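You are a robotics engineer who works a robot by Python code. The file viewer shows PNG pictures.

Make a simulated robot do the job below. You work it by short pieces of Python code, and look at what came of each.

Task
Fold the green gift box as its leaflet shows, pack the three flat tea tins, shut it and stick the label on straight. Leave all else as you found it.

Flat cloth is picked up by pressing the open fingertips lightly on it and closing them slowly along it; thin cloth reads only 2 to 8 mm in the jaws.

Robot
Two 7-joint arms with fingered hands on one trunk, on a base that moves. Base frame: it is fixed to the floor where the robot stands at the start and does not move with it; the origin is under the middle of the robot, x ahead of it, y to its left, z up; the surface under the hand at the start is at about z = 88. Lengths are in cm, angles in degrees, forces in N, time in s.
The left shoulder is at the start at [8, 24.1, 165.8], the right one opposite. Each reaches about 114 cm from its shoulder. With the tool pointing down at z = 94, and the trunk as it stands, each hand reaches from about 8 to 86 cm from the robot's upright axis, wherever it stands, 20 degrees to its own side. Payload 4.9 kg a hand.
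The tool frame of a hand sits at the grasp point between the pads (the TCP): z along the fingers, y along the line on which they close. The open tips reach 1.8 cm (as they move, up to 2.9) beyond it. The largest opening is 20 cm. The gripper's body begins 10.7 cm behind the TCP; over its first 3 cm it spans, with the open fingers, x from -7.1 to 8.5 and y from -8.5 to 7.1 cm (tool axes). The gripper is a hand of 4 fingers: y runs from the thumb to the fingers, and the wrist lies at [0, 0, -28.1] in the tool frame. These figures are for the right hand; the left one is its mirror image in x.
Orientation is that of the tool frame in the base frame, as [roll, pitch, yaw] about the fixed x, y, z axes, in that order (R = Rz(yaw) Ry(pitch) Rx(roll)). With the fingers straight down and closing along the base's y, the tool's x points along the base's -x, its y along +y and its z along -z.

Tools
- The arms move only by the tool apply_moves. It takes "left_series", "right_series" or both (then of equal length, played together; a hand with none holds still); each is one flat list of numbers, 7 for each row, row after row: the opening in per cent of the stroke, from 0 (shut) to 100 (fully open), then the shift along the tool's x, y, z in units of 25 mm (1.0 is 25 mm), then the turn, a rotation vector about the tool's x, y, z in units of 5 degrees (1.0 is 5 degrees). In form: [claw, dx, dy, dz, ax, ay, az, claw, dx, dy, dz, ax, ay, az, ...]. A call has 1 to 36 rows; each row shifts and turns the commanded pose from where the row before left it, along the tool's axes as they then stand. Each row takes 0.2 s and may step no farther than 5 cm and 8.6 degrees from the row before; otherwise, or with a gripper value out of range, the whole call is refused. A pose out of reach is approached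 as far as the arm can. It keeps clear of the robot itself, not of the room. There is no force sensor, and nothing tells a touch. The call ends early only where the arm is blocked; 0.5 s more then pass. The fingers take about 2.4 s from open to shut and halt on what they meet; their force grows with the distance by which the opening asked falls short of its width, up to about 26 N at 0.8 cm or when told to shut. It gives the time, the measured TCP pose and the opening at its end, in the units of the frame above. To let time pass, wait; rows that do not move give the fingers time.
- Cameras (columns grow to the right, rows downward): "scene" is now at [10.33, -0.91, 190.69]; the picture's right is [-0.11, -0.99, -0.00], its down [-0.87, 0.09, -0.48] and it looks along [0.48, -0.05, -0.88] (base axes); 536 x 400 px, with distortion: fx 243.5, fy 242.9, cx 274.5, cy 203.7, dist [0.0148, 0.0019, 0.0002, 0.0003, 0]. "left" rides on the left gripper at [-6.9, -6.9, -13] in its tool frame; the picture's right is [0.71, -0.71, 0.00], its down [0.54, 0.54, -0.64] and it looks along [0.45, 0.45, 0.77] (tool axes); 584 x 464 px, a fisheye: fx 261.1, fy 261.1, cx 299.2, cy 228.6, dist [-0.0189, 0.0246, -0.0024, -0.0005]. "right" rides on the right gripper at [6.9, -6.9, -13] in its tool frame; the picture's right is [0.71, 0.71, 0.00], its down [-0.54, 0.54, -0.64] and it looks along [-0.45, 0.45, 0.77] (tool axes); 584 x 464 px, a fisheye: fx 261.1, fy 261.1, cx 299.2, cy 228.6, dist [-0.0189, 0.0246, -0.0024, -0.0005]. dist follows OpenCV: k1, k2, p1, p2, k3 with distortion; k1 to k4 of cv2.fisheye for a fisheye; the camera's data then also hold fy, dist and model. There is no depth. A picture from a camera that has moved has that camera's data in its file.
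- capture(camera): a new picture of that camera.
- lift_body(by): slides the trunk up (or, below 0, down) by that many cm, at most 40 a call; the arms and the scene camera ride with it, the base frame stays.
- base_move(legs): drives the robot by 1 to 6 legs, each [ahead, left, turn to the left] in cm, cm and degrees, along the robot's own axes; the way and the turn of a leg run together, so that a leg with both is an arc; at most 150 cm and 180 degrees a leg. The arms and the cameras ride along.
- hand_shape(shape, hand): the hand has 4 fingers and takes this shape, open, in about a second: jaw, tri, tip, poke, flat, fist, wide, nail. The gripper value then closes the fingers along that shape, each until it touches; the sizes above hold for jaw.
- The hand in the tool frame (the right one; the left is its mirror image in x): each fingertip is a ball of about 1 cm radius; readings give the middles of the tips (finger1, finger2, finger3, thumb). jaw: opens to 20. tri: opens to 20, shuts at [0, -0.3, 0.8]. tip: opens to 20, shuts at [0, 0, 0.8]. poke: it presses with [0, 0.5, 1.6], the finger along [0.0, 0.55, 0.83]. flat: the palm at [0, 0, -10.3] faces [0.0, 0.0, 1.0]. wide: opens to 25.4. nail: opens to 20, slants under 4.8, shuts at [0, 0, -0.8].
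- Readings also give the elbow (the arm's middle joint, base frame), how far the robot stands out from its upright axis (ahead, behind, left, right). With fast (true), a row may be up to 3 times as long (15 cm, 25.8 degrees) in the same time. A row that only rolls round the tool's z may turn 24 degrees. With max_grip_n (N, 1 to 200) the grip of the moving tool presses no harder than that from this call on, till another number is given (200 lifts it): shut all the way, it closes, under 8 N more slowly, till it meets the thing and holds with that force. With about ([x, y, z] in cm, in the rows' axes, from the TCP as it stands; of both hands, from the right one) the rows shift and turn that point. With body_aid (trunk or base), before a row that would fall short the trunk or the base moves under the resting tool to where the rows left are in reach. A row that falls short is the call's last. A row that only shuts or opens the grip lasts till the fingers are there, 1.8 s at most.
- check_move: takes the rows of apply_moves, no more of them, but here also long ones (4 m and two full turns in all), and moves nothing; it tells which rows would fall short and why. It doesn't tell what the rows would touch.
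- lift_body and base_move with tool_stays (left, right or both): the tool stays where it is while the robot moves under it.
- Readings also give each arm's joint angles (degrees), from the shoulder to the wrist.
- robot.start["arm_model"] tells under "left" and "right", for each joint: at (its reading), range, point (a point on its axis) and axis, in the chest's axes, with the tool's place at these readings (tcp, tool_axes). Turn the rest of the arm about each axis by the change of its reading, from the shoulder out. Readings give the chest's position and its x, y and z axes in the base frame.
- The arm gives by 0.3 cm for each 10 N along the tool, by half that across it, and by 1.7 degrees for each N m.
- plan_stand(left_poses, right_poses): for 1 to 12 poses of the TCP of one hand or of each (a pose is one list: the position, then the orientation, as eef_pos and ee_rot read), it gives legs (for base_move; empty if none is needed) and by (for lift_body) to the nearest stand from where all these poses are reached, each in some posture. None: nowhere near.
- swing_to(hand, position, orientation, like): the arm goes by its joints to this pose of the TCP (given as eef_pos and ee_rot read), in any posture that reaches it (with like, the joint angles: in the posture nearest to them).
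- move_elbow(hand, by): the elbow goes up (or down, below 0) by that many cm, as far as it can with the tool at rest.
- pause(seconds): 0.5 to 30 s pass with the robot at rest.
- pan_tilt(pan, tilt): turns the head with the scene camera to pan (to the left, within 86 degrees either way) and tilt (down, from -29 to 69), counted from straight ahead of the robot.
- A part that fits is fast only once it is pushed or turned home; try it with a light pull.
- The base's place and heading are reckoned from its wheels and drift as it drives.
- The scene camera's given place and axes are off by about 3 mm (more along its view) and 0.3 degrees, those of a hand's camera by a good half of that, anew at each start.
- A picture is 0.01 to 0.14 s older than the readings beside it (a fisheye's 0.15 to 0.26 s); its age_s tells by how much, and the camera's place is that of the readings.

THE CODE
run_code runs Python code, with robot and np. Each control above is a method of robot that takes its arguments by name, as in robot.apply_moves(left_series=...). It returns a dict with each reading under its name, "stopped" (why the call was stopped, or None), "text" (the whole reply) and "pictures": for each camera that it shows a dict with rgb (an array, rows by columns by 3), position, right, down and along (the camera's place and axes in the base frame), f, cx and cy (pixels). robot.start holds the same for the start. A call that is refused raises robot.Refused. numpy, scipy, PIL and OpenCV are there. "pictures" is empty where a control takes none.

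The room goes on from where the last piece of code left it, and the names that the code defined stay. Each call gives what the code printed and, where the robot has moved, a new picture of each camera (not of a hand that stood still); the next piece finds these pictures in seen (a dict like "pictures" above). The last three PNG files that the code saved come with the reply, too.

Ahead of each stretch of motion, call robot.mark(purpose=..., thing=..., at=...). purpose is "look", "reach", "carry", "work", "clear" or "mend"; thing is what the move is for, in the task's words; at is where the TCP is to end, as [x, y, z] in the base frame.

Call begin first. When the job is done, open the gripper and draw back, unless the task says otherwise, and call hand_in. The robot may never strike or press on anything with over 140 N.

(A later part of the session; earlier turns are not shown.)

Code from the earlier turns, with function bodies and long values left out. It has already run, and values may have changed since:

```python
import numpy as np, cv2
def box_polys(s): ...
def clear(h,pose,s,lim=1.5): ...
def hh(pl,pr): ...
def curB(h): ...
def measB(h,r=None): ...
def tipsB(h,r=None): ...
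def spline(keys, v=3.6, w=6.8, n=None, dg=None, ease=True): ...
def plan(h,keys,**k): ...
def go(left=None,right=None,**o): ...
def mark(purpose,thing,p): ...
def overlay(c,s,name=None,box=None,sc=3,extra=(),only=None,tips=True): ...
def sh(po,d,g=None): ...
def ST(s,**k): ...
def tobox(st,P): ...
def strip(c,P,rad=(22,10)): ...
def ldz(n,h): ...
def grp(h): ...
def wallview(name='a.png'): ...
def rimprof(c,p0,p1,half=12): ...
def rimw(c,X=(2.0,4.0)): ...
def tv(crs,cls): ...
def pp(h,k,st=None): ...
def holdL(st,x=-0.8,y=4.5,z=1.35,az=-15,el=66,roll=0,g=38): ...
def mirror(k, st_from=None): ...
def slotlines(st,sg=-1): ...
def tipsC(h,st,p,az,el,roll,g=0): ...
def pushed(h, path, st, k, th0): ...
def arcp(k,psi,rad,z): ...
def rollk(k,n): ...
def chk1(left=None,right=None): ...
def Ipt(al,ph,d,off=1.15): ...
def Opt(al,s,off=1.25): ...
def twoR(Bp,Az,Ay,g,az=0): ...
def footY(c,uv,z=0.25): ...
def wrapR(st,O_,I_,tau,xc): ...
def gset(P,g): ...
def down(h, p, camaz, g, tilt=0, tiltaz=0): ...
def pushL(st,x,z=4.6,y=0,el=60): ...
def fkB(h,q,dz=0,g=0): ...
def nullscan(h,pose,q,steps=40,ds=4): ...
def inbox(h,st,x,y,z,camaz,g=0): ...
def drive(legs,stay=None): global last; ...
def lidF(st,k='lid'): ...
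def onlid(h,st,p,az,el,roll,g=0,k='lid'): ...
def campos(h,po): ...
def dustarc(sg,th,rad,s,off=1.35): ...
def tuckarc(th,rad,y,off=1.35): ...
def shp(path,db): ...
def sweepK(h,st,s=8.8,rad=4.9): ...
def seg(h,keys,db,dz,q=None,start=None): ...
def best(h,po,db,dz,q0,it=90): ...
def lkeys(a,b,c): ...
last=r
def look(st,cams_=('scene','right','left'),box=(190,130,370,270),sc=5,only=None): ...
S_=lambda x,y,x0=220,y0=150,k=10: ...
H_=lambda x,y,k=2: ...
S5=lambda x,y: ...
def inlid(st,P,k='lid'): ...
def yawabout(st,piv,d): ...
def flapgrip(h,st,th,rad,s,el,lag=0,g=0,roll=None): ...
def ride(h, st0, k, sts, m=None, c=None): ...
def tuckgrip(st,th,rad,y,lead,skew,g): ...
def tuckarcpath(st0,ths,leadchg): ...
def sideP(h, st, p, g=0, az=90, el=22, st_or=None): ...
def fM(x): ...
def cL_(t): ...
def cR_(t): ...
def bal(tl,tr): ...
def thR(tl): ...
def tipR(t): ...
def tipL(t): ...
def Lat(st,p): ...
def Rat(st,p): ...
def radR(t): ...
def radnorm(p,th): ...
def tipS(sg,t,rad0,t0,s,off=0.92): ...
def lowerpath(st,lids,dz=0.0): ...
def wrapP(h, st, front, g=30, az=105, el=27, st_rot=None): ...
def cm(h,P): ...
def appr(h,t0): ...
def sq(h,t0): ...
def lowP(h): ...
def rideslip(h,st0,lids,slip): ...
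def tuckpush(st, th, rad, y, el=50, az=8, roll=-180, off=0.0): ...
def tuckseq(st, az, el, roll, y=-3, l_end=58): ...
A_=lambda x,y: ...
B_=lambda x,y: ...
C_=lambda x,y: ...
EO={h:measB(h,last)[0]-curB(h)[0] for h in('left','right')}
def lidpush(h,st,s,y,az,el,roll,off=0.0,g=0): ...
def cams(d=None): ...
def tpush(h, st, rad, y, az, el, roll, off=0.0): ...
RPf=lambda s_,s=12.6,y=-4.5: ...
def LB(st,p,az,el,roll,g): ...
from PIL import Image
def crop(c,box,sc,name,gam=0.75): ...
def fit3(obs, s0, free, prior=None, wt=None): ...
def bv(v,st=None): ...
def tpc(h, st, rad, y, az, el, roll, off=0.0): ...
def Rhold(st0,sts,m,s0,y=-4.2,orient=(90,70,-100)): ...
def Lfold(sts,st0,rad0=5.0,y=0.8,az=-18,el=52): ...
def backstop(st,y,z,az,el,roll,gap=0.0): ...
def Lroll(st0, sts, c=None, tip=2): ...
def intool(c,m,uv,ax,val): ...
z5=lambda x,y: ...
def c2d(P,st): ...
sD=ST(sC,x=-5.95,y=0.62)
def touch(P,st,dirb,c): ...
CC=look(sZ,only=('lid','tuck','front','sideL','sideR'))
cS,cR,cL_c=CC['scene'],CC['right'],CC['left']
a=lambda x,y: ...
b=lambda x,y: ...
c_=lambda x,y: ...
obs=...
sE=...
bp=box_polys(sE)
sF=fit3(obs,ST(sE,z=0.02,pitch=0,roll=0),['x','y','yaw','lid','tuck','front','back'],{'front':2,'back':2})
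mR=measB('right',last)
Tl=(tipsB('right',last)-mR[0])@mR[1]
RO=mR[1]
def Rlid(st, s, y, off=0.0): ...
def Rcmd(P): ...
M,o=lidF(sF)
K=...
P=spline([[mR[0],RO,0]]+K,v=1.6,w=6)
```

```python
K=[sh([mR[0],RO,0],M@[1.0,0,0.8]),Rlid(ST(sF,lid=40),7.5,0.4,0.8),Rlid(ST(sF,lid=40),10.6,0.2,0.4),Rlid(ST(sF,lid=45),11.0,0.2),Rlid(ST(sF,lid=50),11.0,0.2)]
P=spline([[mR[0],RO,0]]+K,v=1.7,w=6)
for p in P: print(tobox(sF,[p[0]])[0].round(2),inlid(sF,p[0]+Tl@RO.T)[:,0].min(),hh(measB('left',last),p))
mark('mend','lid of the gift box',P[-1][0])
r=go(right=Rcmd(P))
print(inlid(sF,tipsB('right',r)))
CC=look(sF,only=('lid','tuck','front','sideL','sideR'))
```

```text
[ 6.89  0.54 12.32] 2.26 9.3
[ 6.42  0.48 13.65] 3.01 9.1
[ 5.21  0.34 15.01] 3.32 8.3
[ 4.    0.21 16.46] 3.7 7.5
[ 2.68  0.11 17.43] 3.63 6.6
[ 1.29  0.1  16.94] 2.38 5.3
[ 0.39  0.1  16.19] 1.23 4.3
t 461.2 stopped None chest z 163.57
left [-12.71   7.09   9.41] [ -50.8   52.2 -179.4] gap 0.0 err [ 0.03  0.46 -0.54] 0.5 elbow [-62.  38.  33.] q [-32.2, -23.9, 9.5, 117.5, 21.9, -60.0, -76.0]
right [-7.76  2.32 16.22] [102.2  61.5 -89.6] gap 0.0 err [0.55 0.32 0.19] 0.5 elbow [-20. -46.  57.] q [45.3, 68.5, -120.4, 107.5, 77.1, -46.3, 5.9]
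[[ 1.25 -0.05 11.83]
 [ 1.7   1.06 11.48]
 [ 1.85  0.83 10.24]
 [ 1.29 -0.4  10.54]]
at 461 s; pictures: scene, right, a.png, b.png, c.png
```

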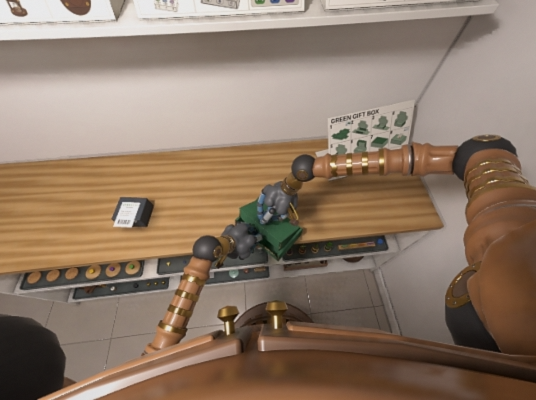

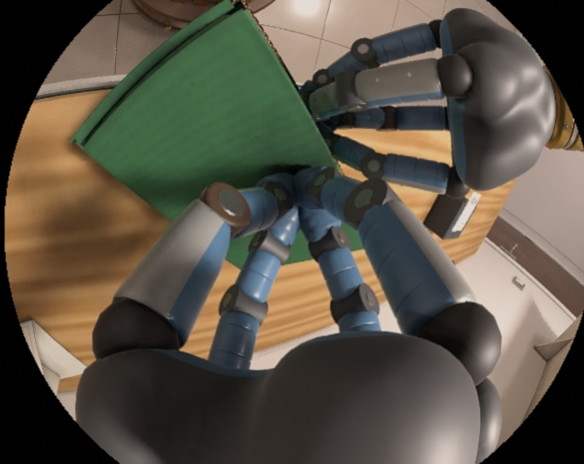

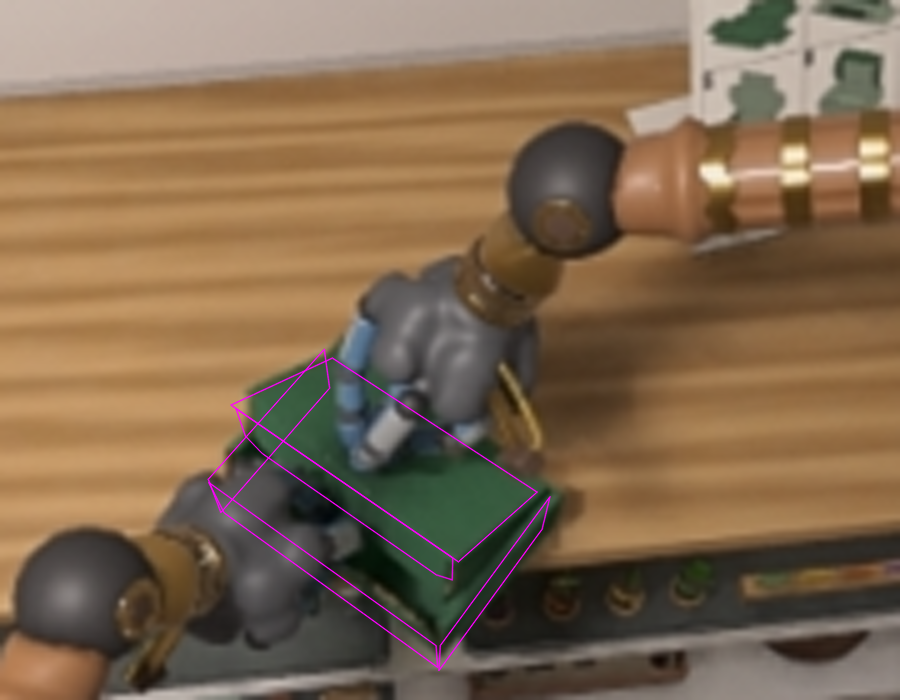

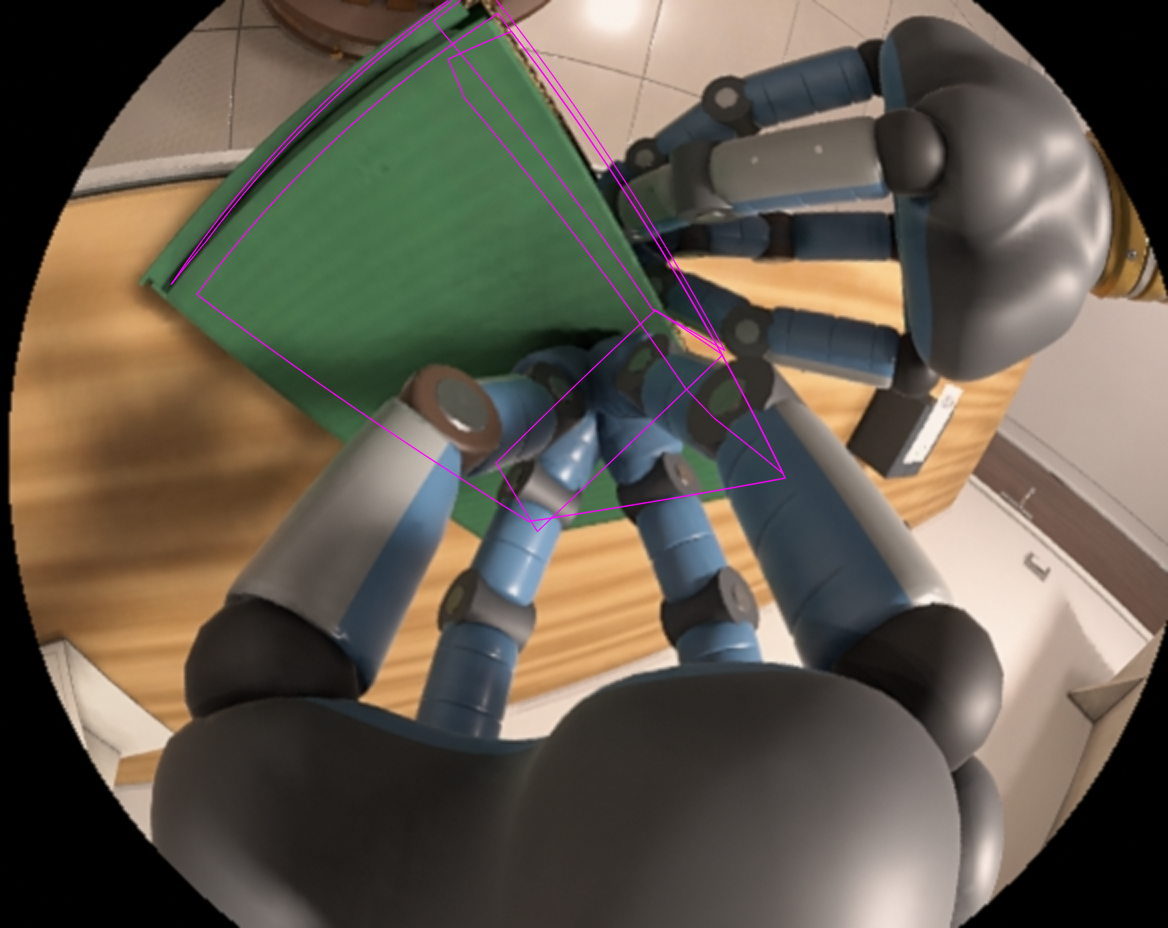

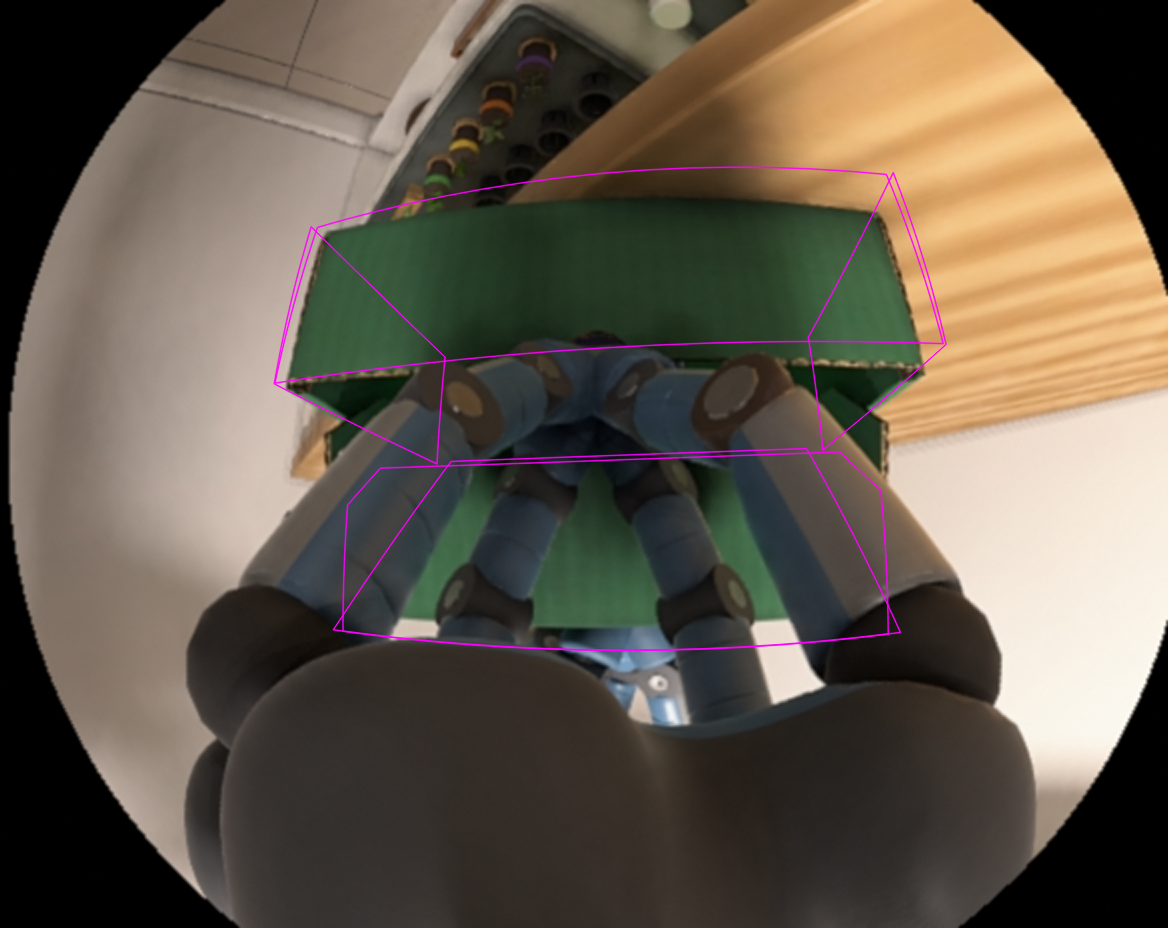

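```python
crop(CC['scene'],(215,185,315,275),10,'a.png')
crop(CC['right'],(50,0,410,290),3,'b.png',0.6)
crop(CC['left'],(125,70,485,340),3,'c.png',0.6)
```

```text
at 461 s; pictures: a.png, b.png, c.png
```

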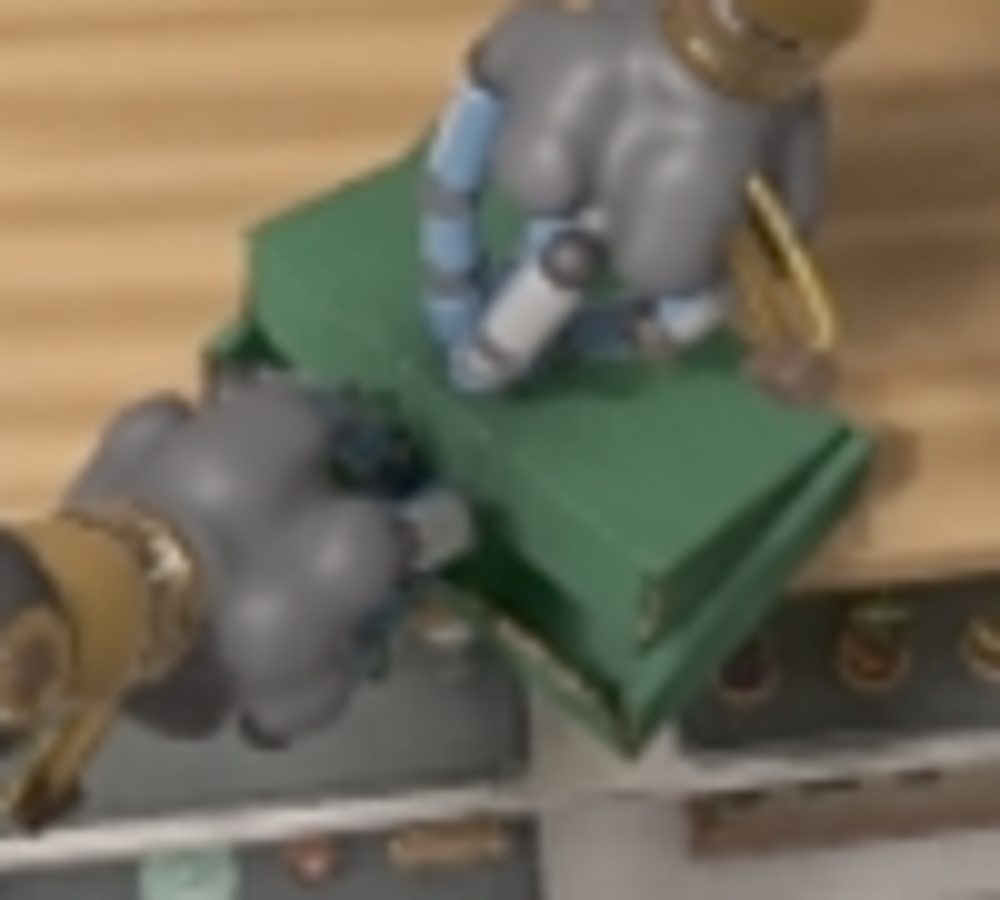

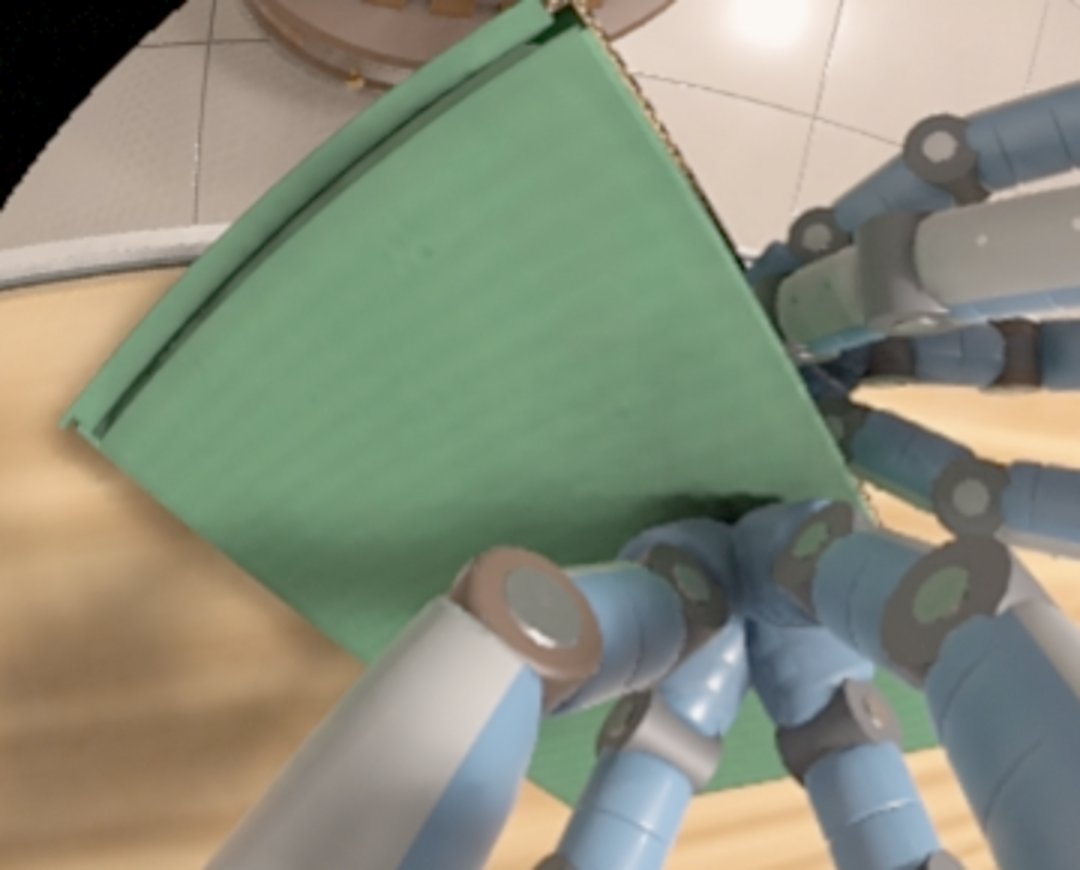

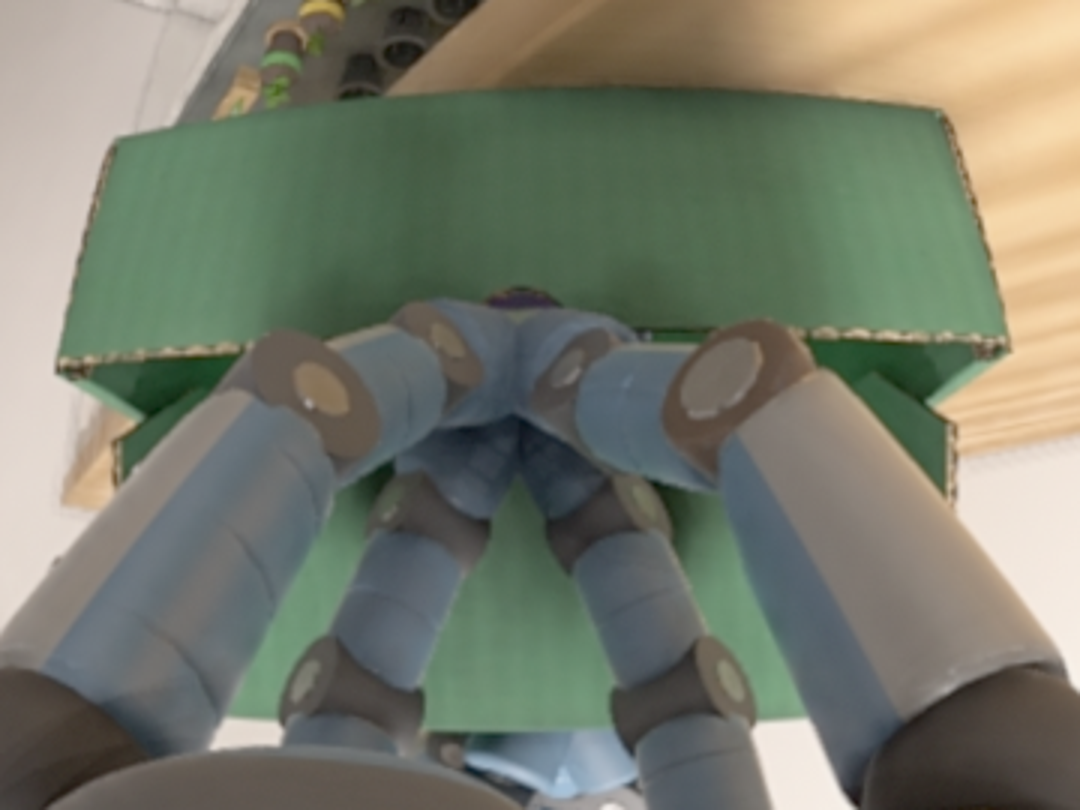

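```python
cS,cR,cL_c=CC['scene'],CC['right'],CC['left']
a=lambda x,y:S_(x,y,215,185,10); b=lambda x,y:S_(x,y,50,0,3); c_=lambda x,y:S_(x,y,125,70,3)
obs=[(cS,a(250,235),'lid',2),(cS,a(660,580),'lid',1),(cS,a(632,757),'front',0),(cS,a(872,442),'sideR',2),(cS,a(622,722),'front',1),(cS,a(530,575),'tuck',2,3),
(cR,b(62,425),'sideR',2),(cR,b(103,450),'lid',0),(cR,b(578,28),'lid',1),(cR,b(790,370),'lid',1,2),(cR,b(330,640),'lid',0,3),(cR,b(550,790),'lid',0,3),(cR,b(740,785),'lid',2,3),(cR,b(925,748),'lid',2,3),
(cL_c,c_(940,112),'front',3),(cL_c,c_(120,138),'front',0),(cL_c,c_(1000,341),'front',2),(cL_c,c_(60,364),'front',1),(cL_c,c_(250,717),'lid',1,2),(cL_c,c_(780,720),'lid',1,2),(cL_c,c_(952,425),'dustL',5),(cL_c,c_(117,440),'dustR',5)]
sG=fit3(obs,ST(sF,lid=53,tuck=115),['x','y','yaw','lid','tuck','front','back'],{'front':2,'back':2})
print(inlid(sG,tipsB('right',last)),inlid(sG,tipsB('left',last),'tuck'),tobox(sG,tipsB('left',last)).round(2),tobox(sG,box_polys(sG)['tuck'])[[0,2]].round(2),tobox(sG,box_polys(sG)['front'])[1].round(2))
print(np.round(box_polys(sG)['front'],1))
```

```text
{'x': -7.3, 'y': 1.0, 'yaw': -48.3, 'lid': 53.5, 'tuck': 112.2, 'front': 86.0, 'back': 91.8} eps 34.7
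[[-0.6, 0.2], [0.5, -0.1], [-0.2, 1.0], [0.6, 0.3], [0.2, 0.3], [-0.0], [1.1, -0.2], [0.6, -3.6], [0.1, 1.6], [-1.6], [3.6], [0.8], [0.0], [0.5], [-2.7, -0.5], [0.1, 1.1], [0.9, 1.3], [-0.4, 1.9], [0.3], [1.3], [-1.5, -0.4], [0.0, 0.6]]
[[ 1.18  0.13 12.96]
 [ 1.56  1.28 12.66]
 [ 1.64  1.13 11.4 ]
 [ 1.16 -0.14 11.65]] [[ 1.4  -0.62  8.04]
 [ 0.55 -0.64  7.22]
 [ 0.55  0.59  7.13]
 [ 1.43  0.67  7.98]] [[-8.07 -0.62  8.34]
 [-7.07 -0.64  8.96]
 [-7.04  0.59  9.05]
 [-8.08  0.67  8.41]] [[ -4.96 -10.3   15.89]
 [ -6.4   -8.8    9.4 ]] [ -8.12 -11.65   7.48]
[[-21.1  -1.1   0.1]
 [-21.4  -0.7   7.5]
 [ -4.   14.8   7.5]
 [ -3.7  14.4   0.1]]
at 461 s; pictures: none, as the robot has not moved
```

```python
mR=measB('right',last); Tl=(tipsB('right',last)-mR[0])@mR[1]; EO['right']=mR[0]-curB('right')[0]; RO=mR[1]
EO['left']=measB('left',last)[0]-curB('left')[0]
tl=inlid(sG,tipsB('right',last)); s0_,y0_=tl[:,2].mean(),tl[:,1].mean()
lids=[55,57,59,61,63,65,67]
PRm=[Rlid(ST(sG,lid=l),s0_-1.0*np.radians(l-sG['lid']),y0_,0.05) for l in lids]
PL=[sh(curB('left'),bv([-x,0,z],sG)) for x,z in [(0.1,0.05),(0.25,0.12),(0.4,0.2),(0.5,0.25),(0.6,0.3),(0.7,0.35),(0.8,0.4)]]
for p,q_,l in zip(PRm,PL,lids): print(tobox(sG,[p[0]])[0].round(2),hh(sh(q_,EO['left']),p),tobox(sG,box_polys(ST(sG,lid=l,tuck=108))['tuck'])[2].round(2))
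mark('work','lid of the gift box',PRm[-1][0])
r=go(left=PL,right=Rcmd(PRm))
sZ=ST(sG,lid=67,tuck=107)
print(inlid(sZ,tipsB('right',r)))
CC=look(sZ,only=('lid','tuck','front','sideL','sideR'))
```

```text
[-1.48  0.55 15.97] 4.0 [-6.92 -8.8   9.15]
[-1.71  0.55 15.64] 3.8 [-6.97 -8.8   8.65]
[-1.92  0.55 15.29] 3.6 [-7.01 -8.8   8.15]
[-2.13  0.55 14.95] 3.4 [-7.03 -8.8   7.65]
[-2.32  0.55 14.59] 3.3 [-7.03 -8.8   7.14]
[-2.5   0.55 14.23] 3.1 [-7.01 -8.8   6.64]
[-2.67  0.55 13.87] 2.9 [-6.98 -8.8   6.14]
t 463.0 stopped None chest z 163.6
left [-13.17   7.71   9.17] [ -50.4   53.8 -179.3] gap 0.0 err [ 0.1   0.48 -1.18] 1.8 elbow [-62.  37.  33.] q [-32.0, -24.0, 9.5, 117.8, 20.8, -61.7, -75.1]
right [-8.48  2.96 16.04] [103.1  60.  -88.5] gap 0.0 err [ 0.75 -0.06  2.37] 1.3 elbow [-20. -46.  57.] q [45.1, 67.7, -120.7, 106.9, 78.6, -45.4, 4.8]
[[ 3.94  0.29 13.34]
 [ 3.89  1.39 12.77]
 [ 3.83  1.25 11.59]
 [ 3.66  0.04 12.01]]
at 463 s; pictures: scene, right, left, a.png, b.png, c.png
```

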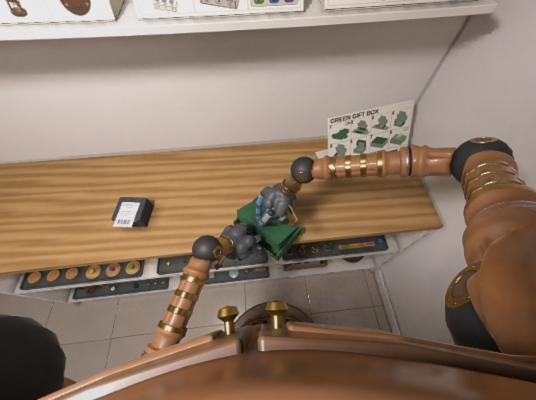

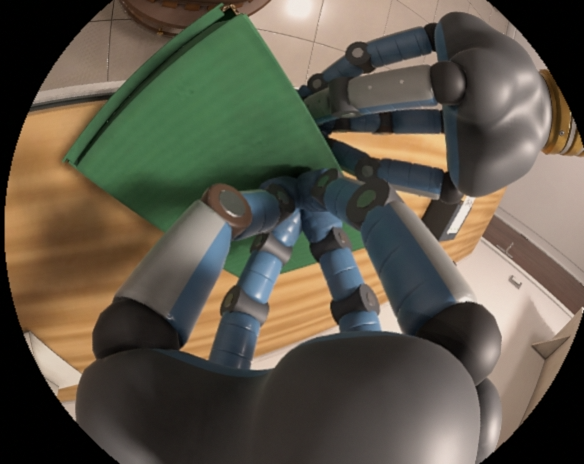

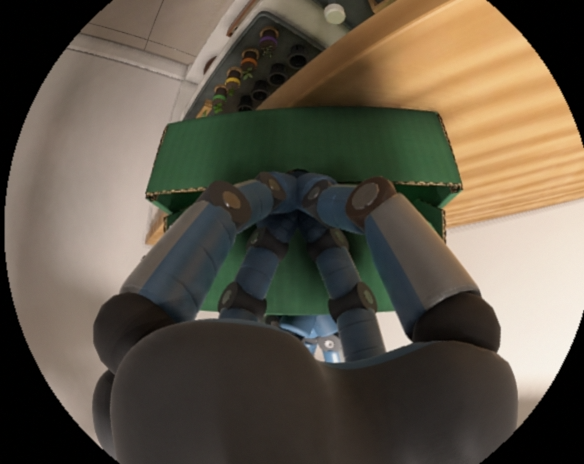

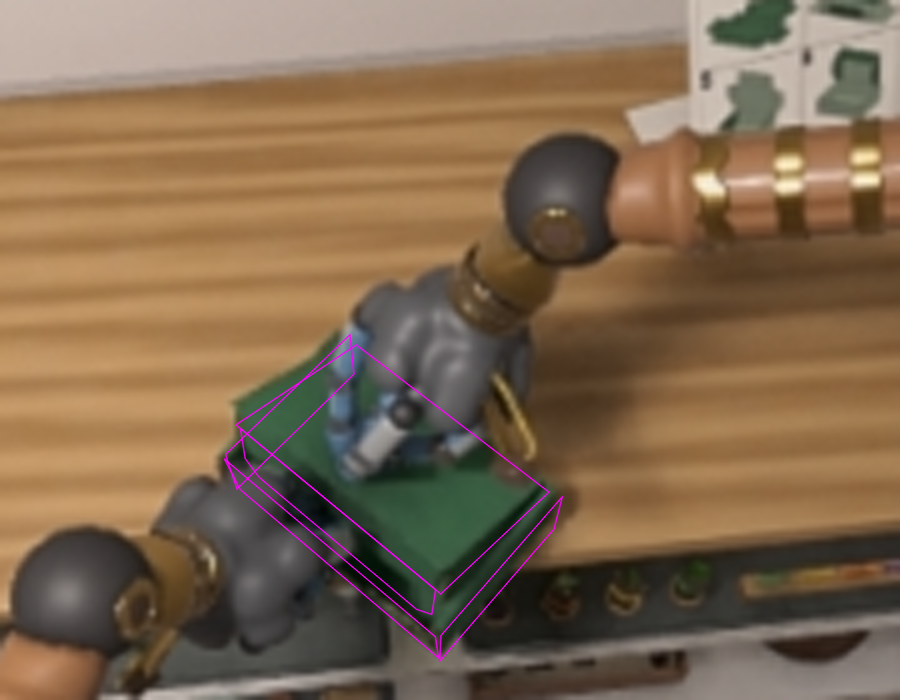

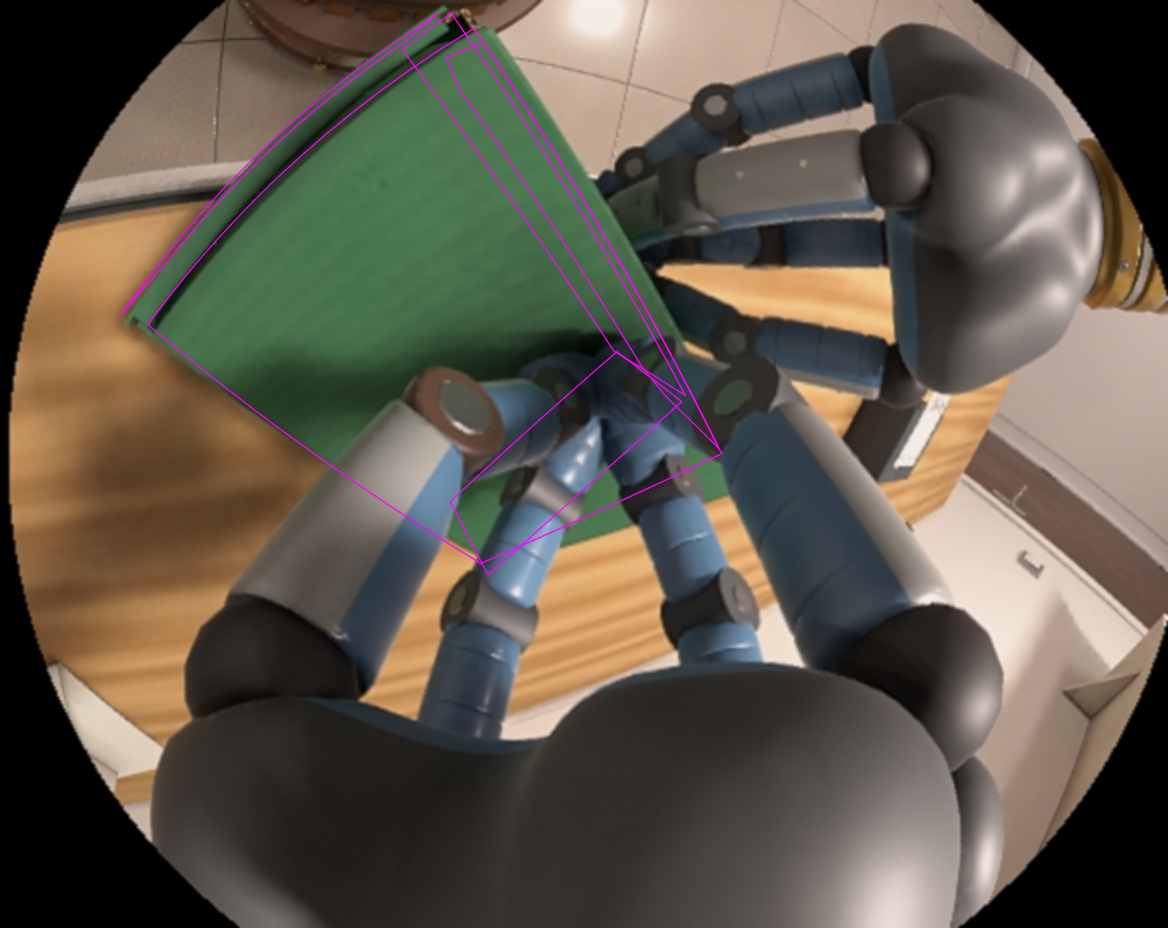

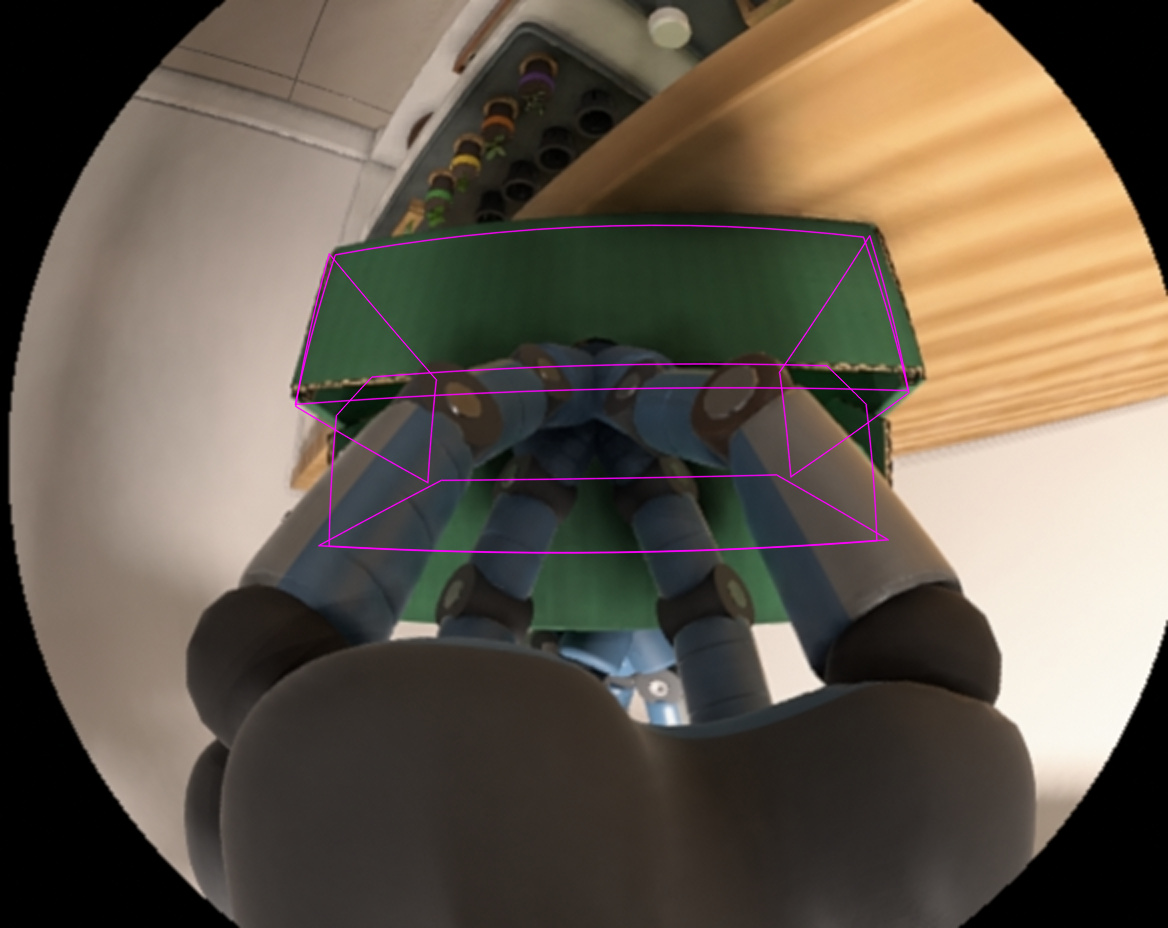

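```python
m=measB('right',last)
tgt=[m[0]+[0,0,0.65]+bv([0.15,0,0],sG)-EO['right'],curB('right')[1],0]
print((tgt[0]-curB('right')[0]).round(2))
mark('mend','lid of the gift box',tgt[0])
r=go(right=plan('right',[tgt],n=4))
CC=look(sG,only=('lid','tuck','front','sideL','sideR'))
crop(CC['scene'],(215,185,315,275),10,'a.png')
crop(CC['right'],(50,0,410,290),3,'b.png',0.6)
crop(CC['left'],(125,70,485,340),3,'c.png',0.6)
```

```text
[ 0.3  -0.49  2.82]
t 464.2 stopped None chest z 163.49
left [-13.14   7.62   9.97] [ -50.7   52.1 -179.2] gap 0.0 err [ 0.13  0.39 -0.38] 0.5 elbow [-63.  38.  33.] q [-32.1, -24.9, 9.6, 118.9, 22.0, -60.4, -75.9]
right [-8.33  2.9  16.63] [101.7  61.1 -89.7] gap 0.0 err [0.6  0.36 0.13] 0.6 elbow [-20. -46.  57.] q [45.4, 68.4, -120.4, 108.6, 76.4, -46.5, 7.3]
at 464 s; pictures: scene, right, left, a.png, b.png, c.png
```

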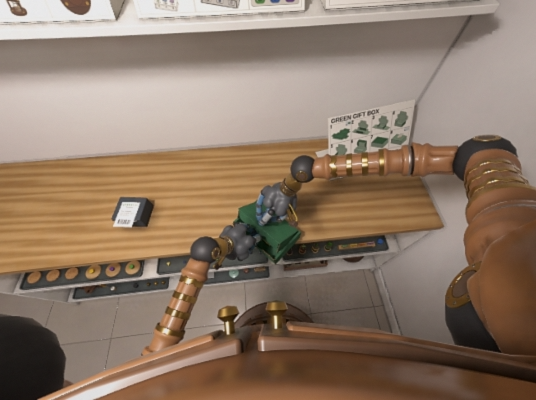

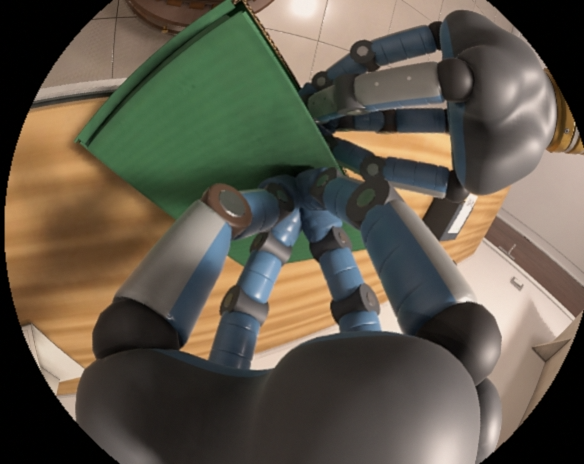

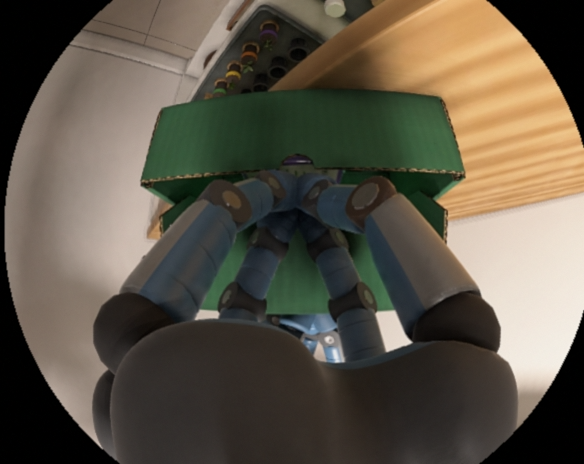

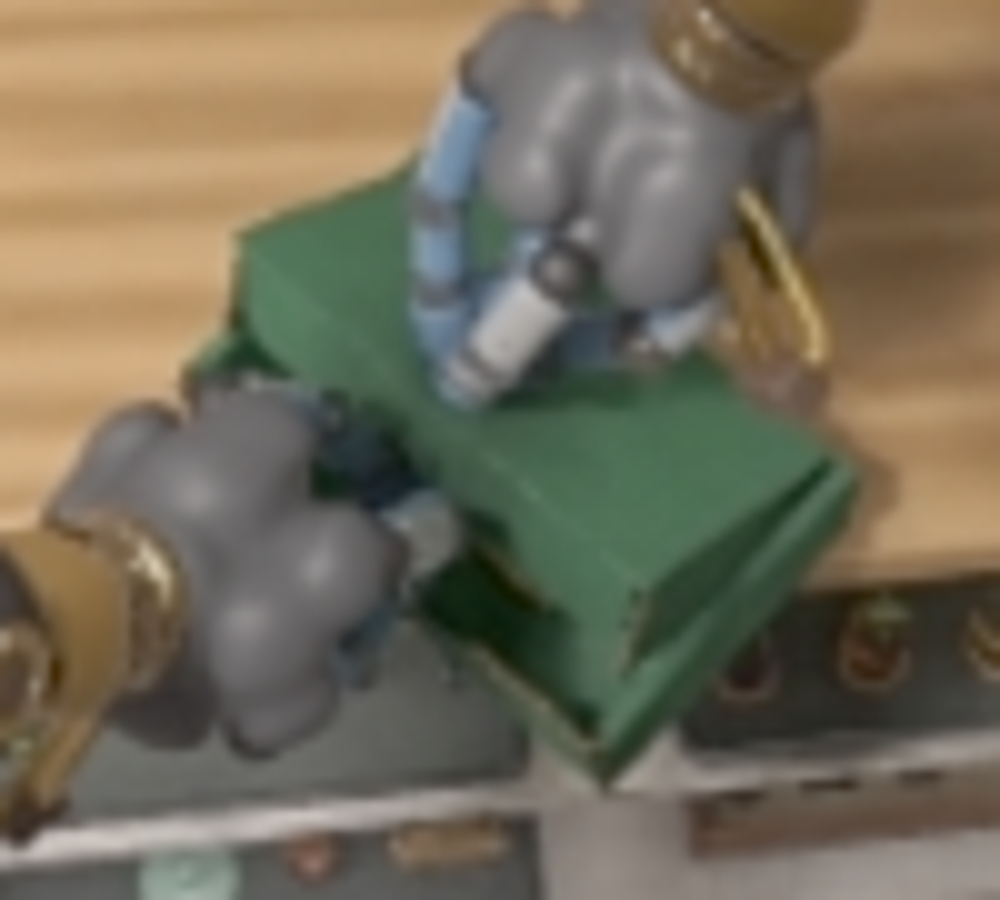

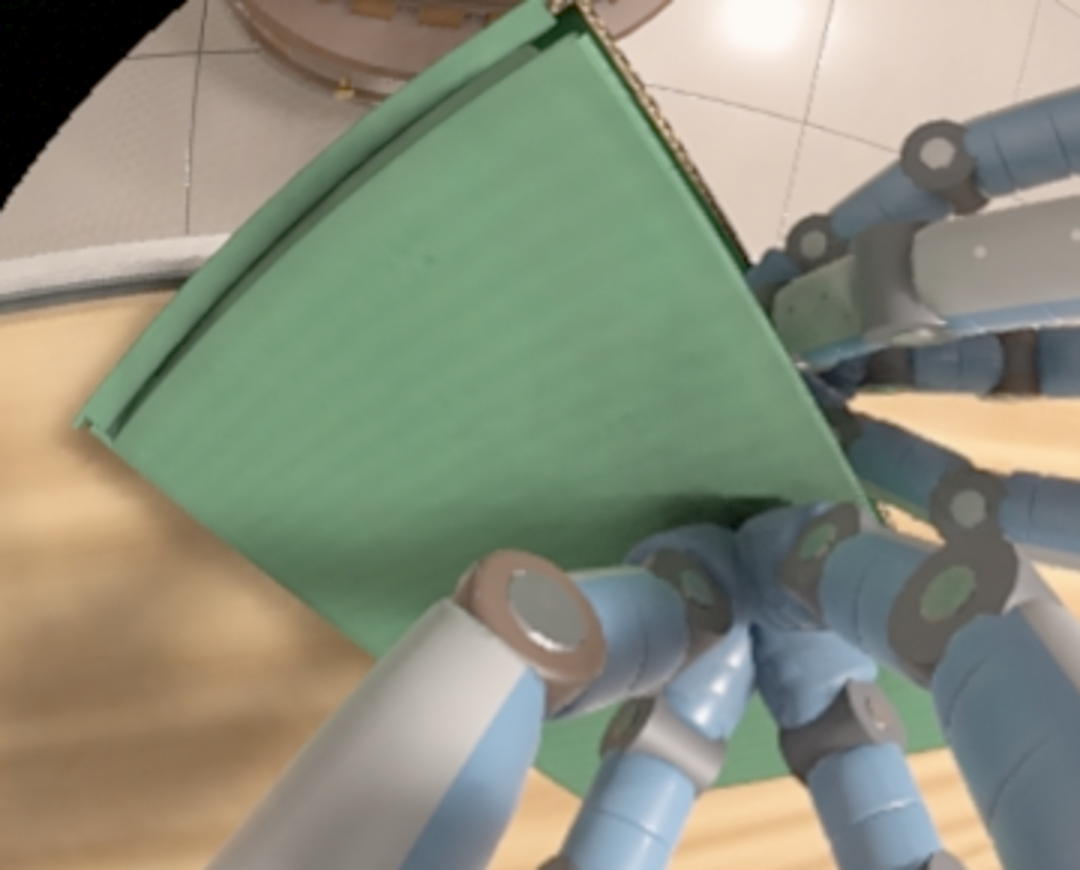

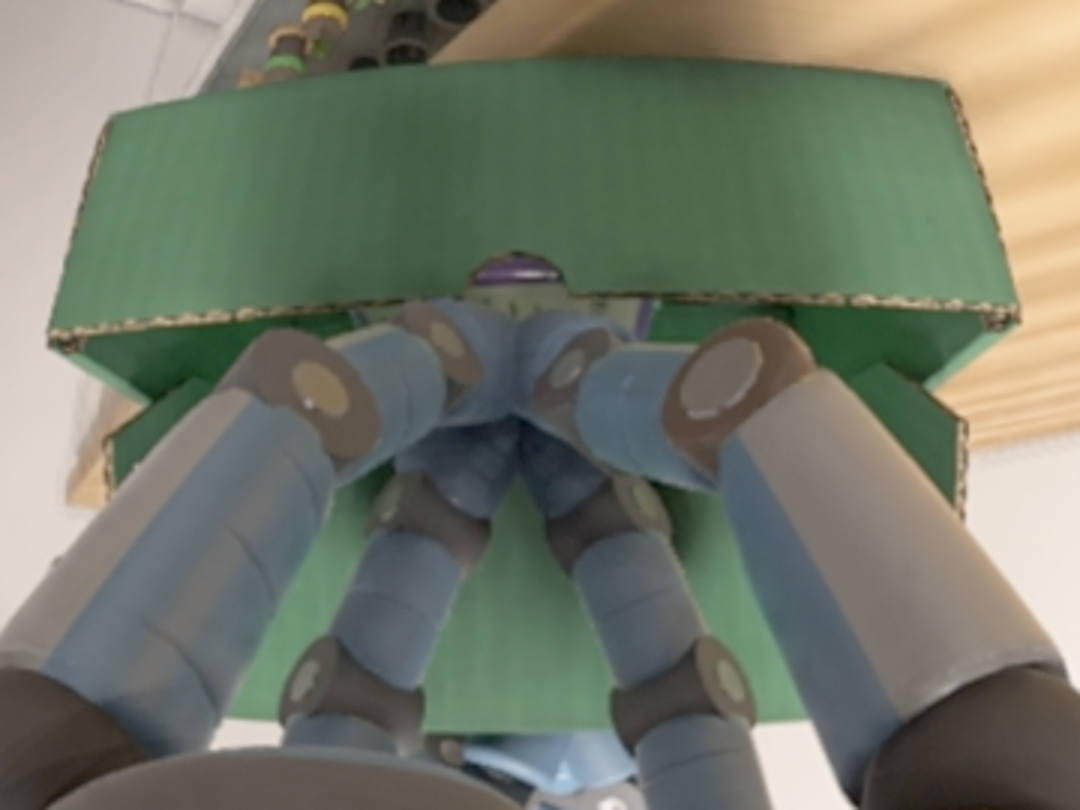

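```python
cS,cR,cL_c=CC['scene'],CC['right'],CC['left']
obs=[(cS,a(238,238),'lid',2),(cS,a(645,592),'lid',1),(cS,a(605,785),'front',0),(cS,a(855,475),'sideR',2),(cS,a(595,748),'front',1),(cS,a(520,578),'tuck',2,3),(cS,a(275,360),'tuck',2,3),
(cR,b(75,425),'sideR',2),(cR,b(115,450),'lid',0),(cR,b(575,35),'lid',1),(cR,b(785,360),'lid',1,2),(cR,b(330,625),'lid',0,3),(cR,b(560,785),'lid',0,3),(cR,b(740,785),'lid',2,3),(cR,b(925,750),'lid',2,3),
(cL_c,c_(945,85),'front',3),(cL_c,c_(115,115),'front',0),(cL_c,c_(1012,310),'front',2),(cL_c,c_(52,336),'front',1),(cL_c,c_(250,718),'lid',1,2),(cL_c,c_(780,722),'lid',1,2),(cL_c,c_(963,422),'dustL',5),(cL_c,c_(108,440),'dustR',5)]
sH=fit3(obs,ST(sG,lid=52,tuck=118),['x','y','yaw','lid','tuck','front','back'],{'front':2,'back':2})
print(inlid(sH,tipsB('right',last)),'\n',inlid(sH,tipsB('left',last),'tuck'),'\n',tobox(sH,tipsB('left',last)).round(2),'\n',tobox(sH,box_polys(sH)['tuck'])[[0,2]].round(2),tobox(sH,box_polys(sH)['front'])[1].round(2))
sH2=fit3(obs,sH,['x','y','yaw','lid','tuck','front','back','pitch','z'],{'front':2,'back':2,'z':0.2})
print(tobox(sH2,box_polys(sH2)['tuck'])[[0,2]].round(2),tobox(sH2,tipsB('left',last)).round(2))
mL=measB('left',last); print(((tipsB('left',last)-mL[0])@mL[1]).round(2))
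im=overlay(CC['left'],sH,None,box=(220,150,380,290),sc=7,only=('tuck','front')); im=np.clip(255*(im/255.)**0.5,0,255).astype(np.uint8); Image.fromarray(im).save('a.png')
```

```text
code358:11: RuntimeWarning: invalid value encountered in divide
  e=Q[i+1]-Q[i]; e/=np.linalg.norm(e); d=np.array(uv)-Q[i]; o.append([e[0]*d[1]-e[1]*d[0]])
{'x': -8.1, 'y': 1.8, 'yaw': -47.8, 'lid': 51.8, 'tuck': 119.2, 'front': 84.7, 'back': 91.4} eps 36.8
[[-1.0, 1.0], [1.0, -0.1], [1.0, 0.3], [0.7, -1.3], [1.1, 0.3], [-0.7], [0.7], [1.2, -0.5], [0.6, -3.5], [0.6, 2.8], [-2.4], [2.7], [0.8], [-0.3], [1.1], [-3.4, -0.3], [-0.0, 2.5], [0.6, 1.4], [-1.6, 3.4], [0.0], [1.5], [-2.2, -0.7], [0.6, 0.6]]
[[1.290e+00 1.900e-01 1.309e+01]
 [1.740e+00 1.530e+00 1.265e+01]
 [1.860e+00 1.290e+00 1.141e+01]
 [1.460e+00 1.000e-02 1.181e+01]] 
 [[ 2.12 -0.41  7.82]
 [ 1.08 -0.49  7.02]
 [ 1.06  0.73  6.92]
 [ 2.    0.82  7.7 ]] 
 [[-7.71 -0.41  8.86]
 [-6.59 -0.49  9.52]
 [-6.54  0.73  9.62]
 [-7.58  0.82  8.97]] 
 [[ -4.58 -10.3   16.34]
 [ -5.46  -8.8    9.74]] [ -8.28 -11.65   7.47]
{'x': -8.1, 'y': 1.8, 'yaw': -47.6, 'lid': 52.5, 'tuck': 119.2, 'front': 85.8, 'back': 90.2, 'pitch': -1.5, 'z': 0.1} eps 37.2
[[-1.2, 1.2], [0.9, 0.0], [1.2, 0.2], [0.6, -1.4], [1.2, 0.3], [-0.7], [0.8], [1.1, -0.1], [-0.5, -1.7], [2.4, 1.5], [-0.3], [1.1], [-0.2], [0.5], [0.7], [-4.2, -1.1], [0.8, 2.1], [-0.0, -0.5], [-1.0, 2.0], [-0.4], [0.9], [-2.2, -0.8], [0.7, 0.8]]
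[[ -4.8  -10.3   16.36]
 [ -5.55  -8.8    9.75]] [[-7.8  -0.39  8.86]
 [-6.68 -0.47  9.52]
 [-6.63  0.75  9.62]
 [-7.67  0.84  8.97]]
[[-0.92 -0.07  0.85]
 [-0.01  0.85  1.03]
 [ 0.87  0.01  0.94]
 [ 0.03 -0.87  0.81]]
at 464 s; pictures: a.png
```

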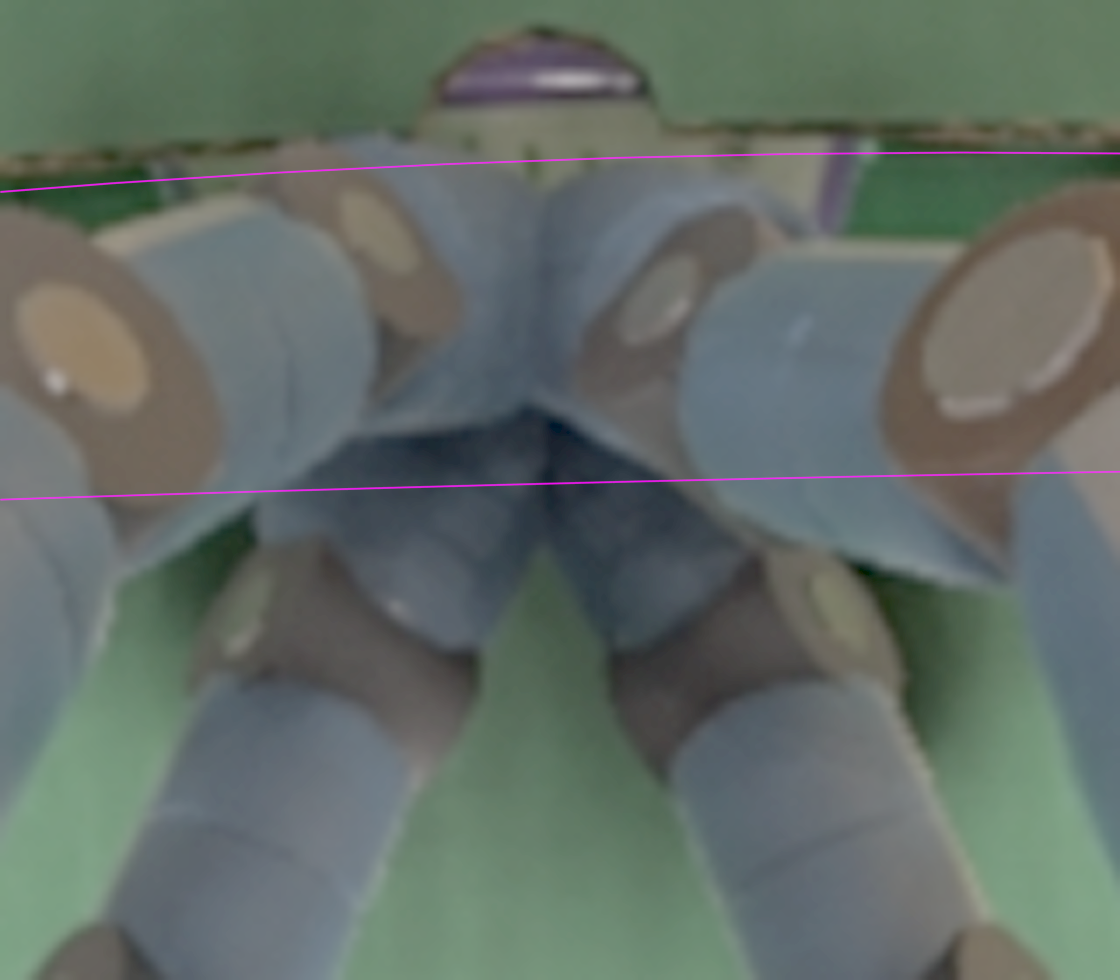

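```python
EO['left']=mL[0]-curB('left')[0]; LO=mL[1]; Tll=(tipsB('left',last)-mL[0])@mL[1]
u0=tobox(sH,tipsB('left',last))[[1,2]].mean(0)
def Lup(x,y,z,st=None): return [mL[0]+bv(np.array([x,y,z])-u0,sH),LO,0]
def Lcmd(P): return [[p[0]-EO['left'],curB('left')[1],0] for p in P]
K=[Lup(-9,0,9.6),Lup(-11.6,-0.2,10.2),Lup(-13.1,-0.5,12.6),Lup(-12.5,-0.7,15.8),Lup(-10.3,-0.8,16.9)]
P=spline([[mL[0],LO,0]]+K,v=1.9,w=6)
for p in P: print(tobox(sH,p[0]+Tll@LO.T)[[1,2]].mean(0).round(1),[clear('left',p,ST(sH,tuck=t),3).get('tuck') for t in (58,68)],hh(p,measB('right',last)))
print(chk1(left=Lcmd(P)))
mark('mend','tuck of the lid',P[-1][0])
r=go(left=Lcmd(P))
sZ=ST(sH,tuck=67)
CC=look(sZ,only=('lid','tuck','front','sideL','sideR'))
```

```text
[-7.9  0.1  9.6] [(-1.1, 7), (-0.94, 22)] 5.2
[-9.5 -0.   9.6] [(-0.71, 22), (-0.6, 23)] 6.7
[-11.4  -0.2  10.1] [(0.2, 8), (0.56, 9)] 8.3
[-12.8  -0.4  11.5] [(1.29, 11), (1.6, 12)] 9.3
[-13.   -0.5  13.5] [(1.19, 13), (1.8, 13)] 9.2
[-12.7  -0.7  15.4] [(1.45, 13), (2.55, 13)] 8.5
[-11.8  -0.8  16.4] [(1.69, 55), (2.79, 55)] 7.4
[-10.3  -0.8  16.9] [(1.3, 55), (2.37, 55)] 5.9
every row is in reach
t 466.3 stopped None chest z 163.5
left [-16.3    9.68  17.17] [ -50.8   51.9 -179.3] gap 0.0 err [ 0.16  0.3  -0.51] 0.5 elbow [-66.  40.  35.] q [-31.7, -29.8, 10.6, 131.7, 22.3, -67.9, -73.4]
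right [-8.53  2.96 16.68] [102.1  61.2 -89.5] gap 0.0 err [0.4  0.42 0.18] 0.4 elbow [-20. -46.  57.] q [45.3, 68.3, -120.5, 108.6, 76.2, -46.4, 7.4]
at 468 s; pictures: scene, left, a.png, b.png, c.png
```

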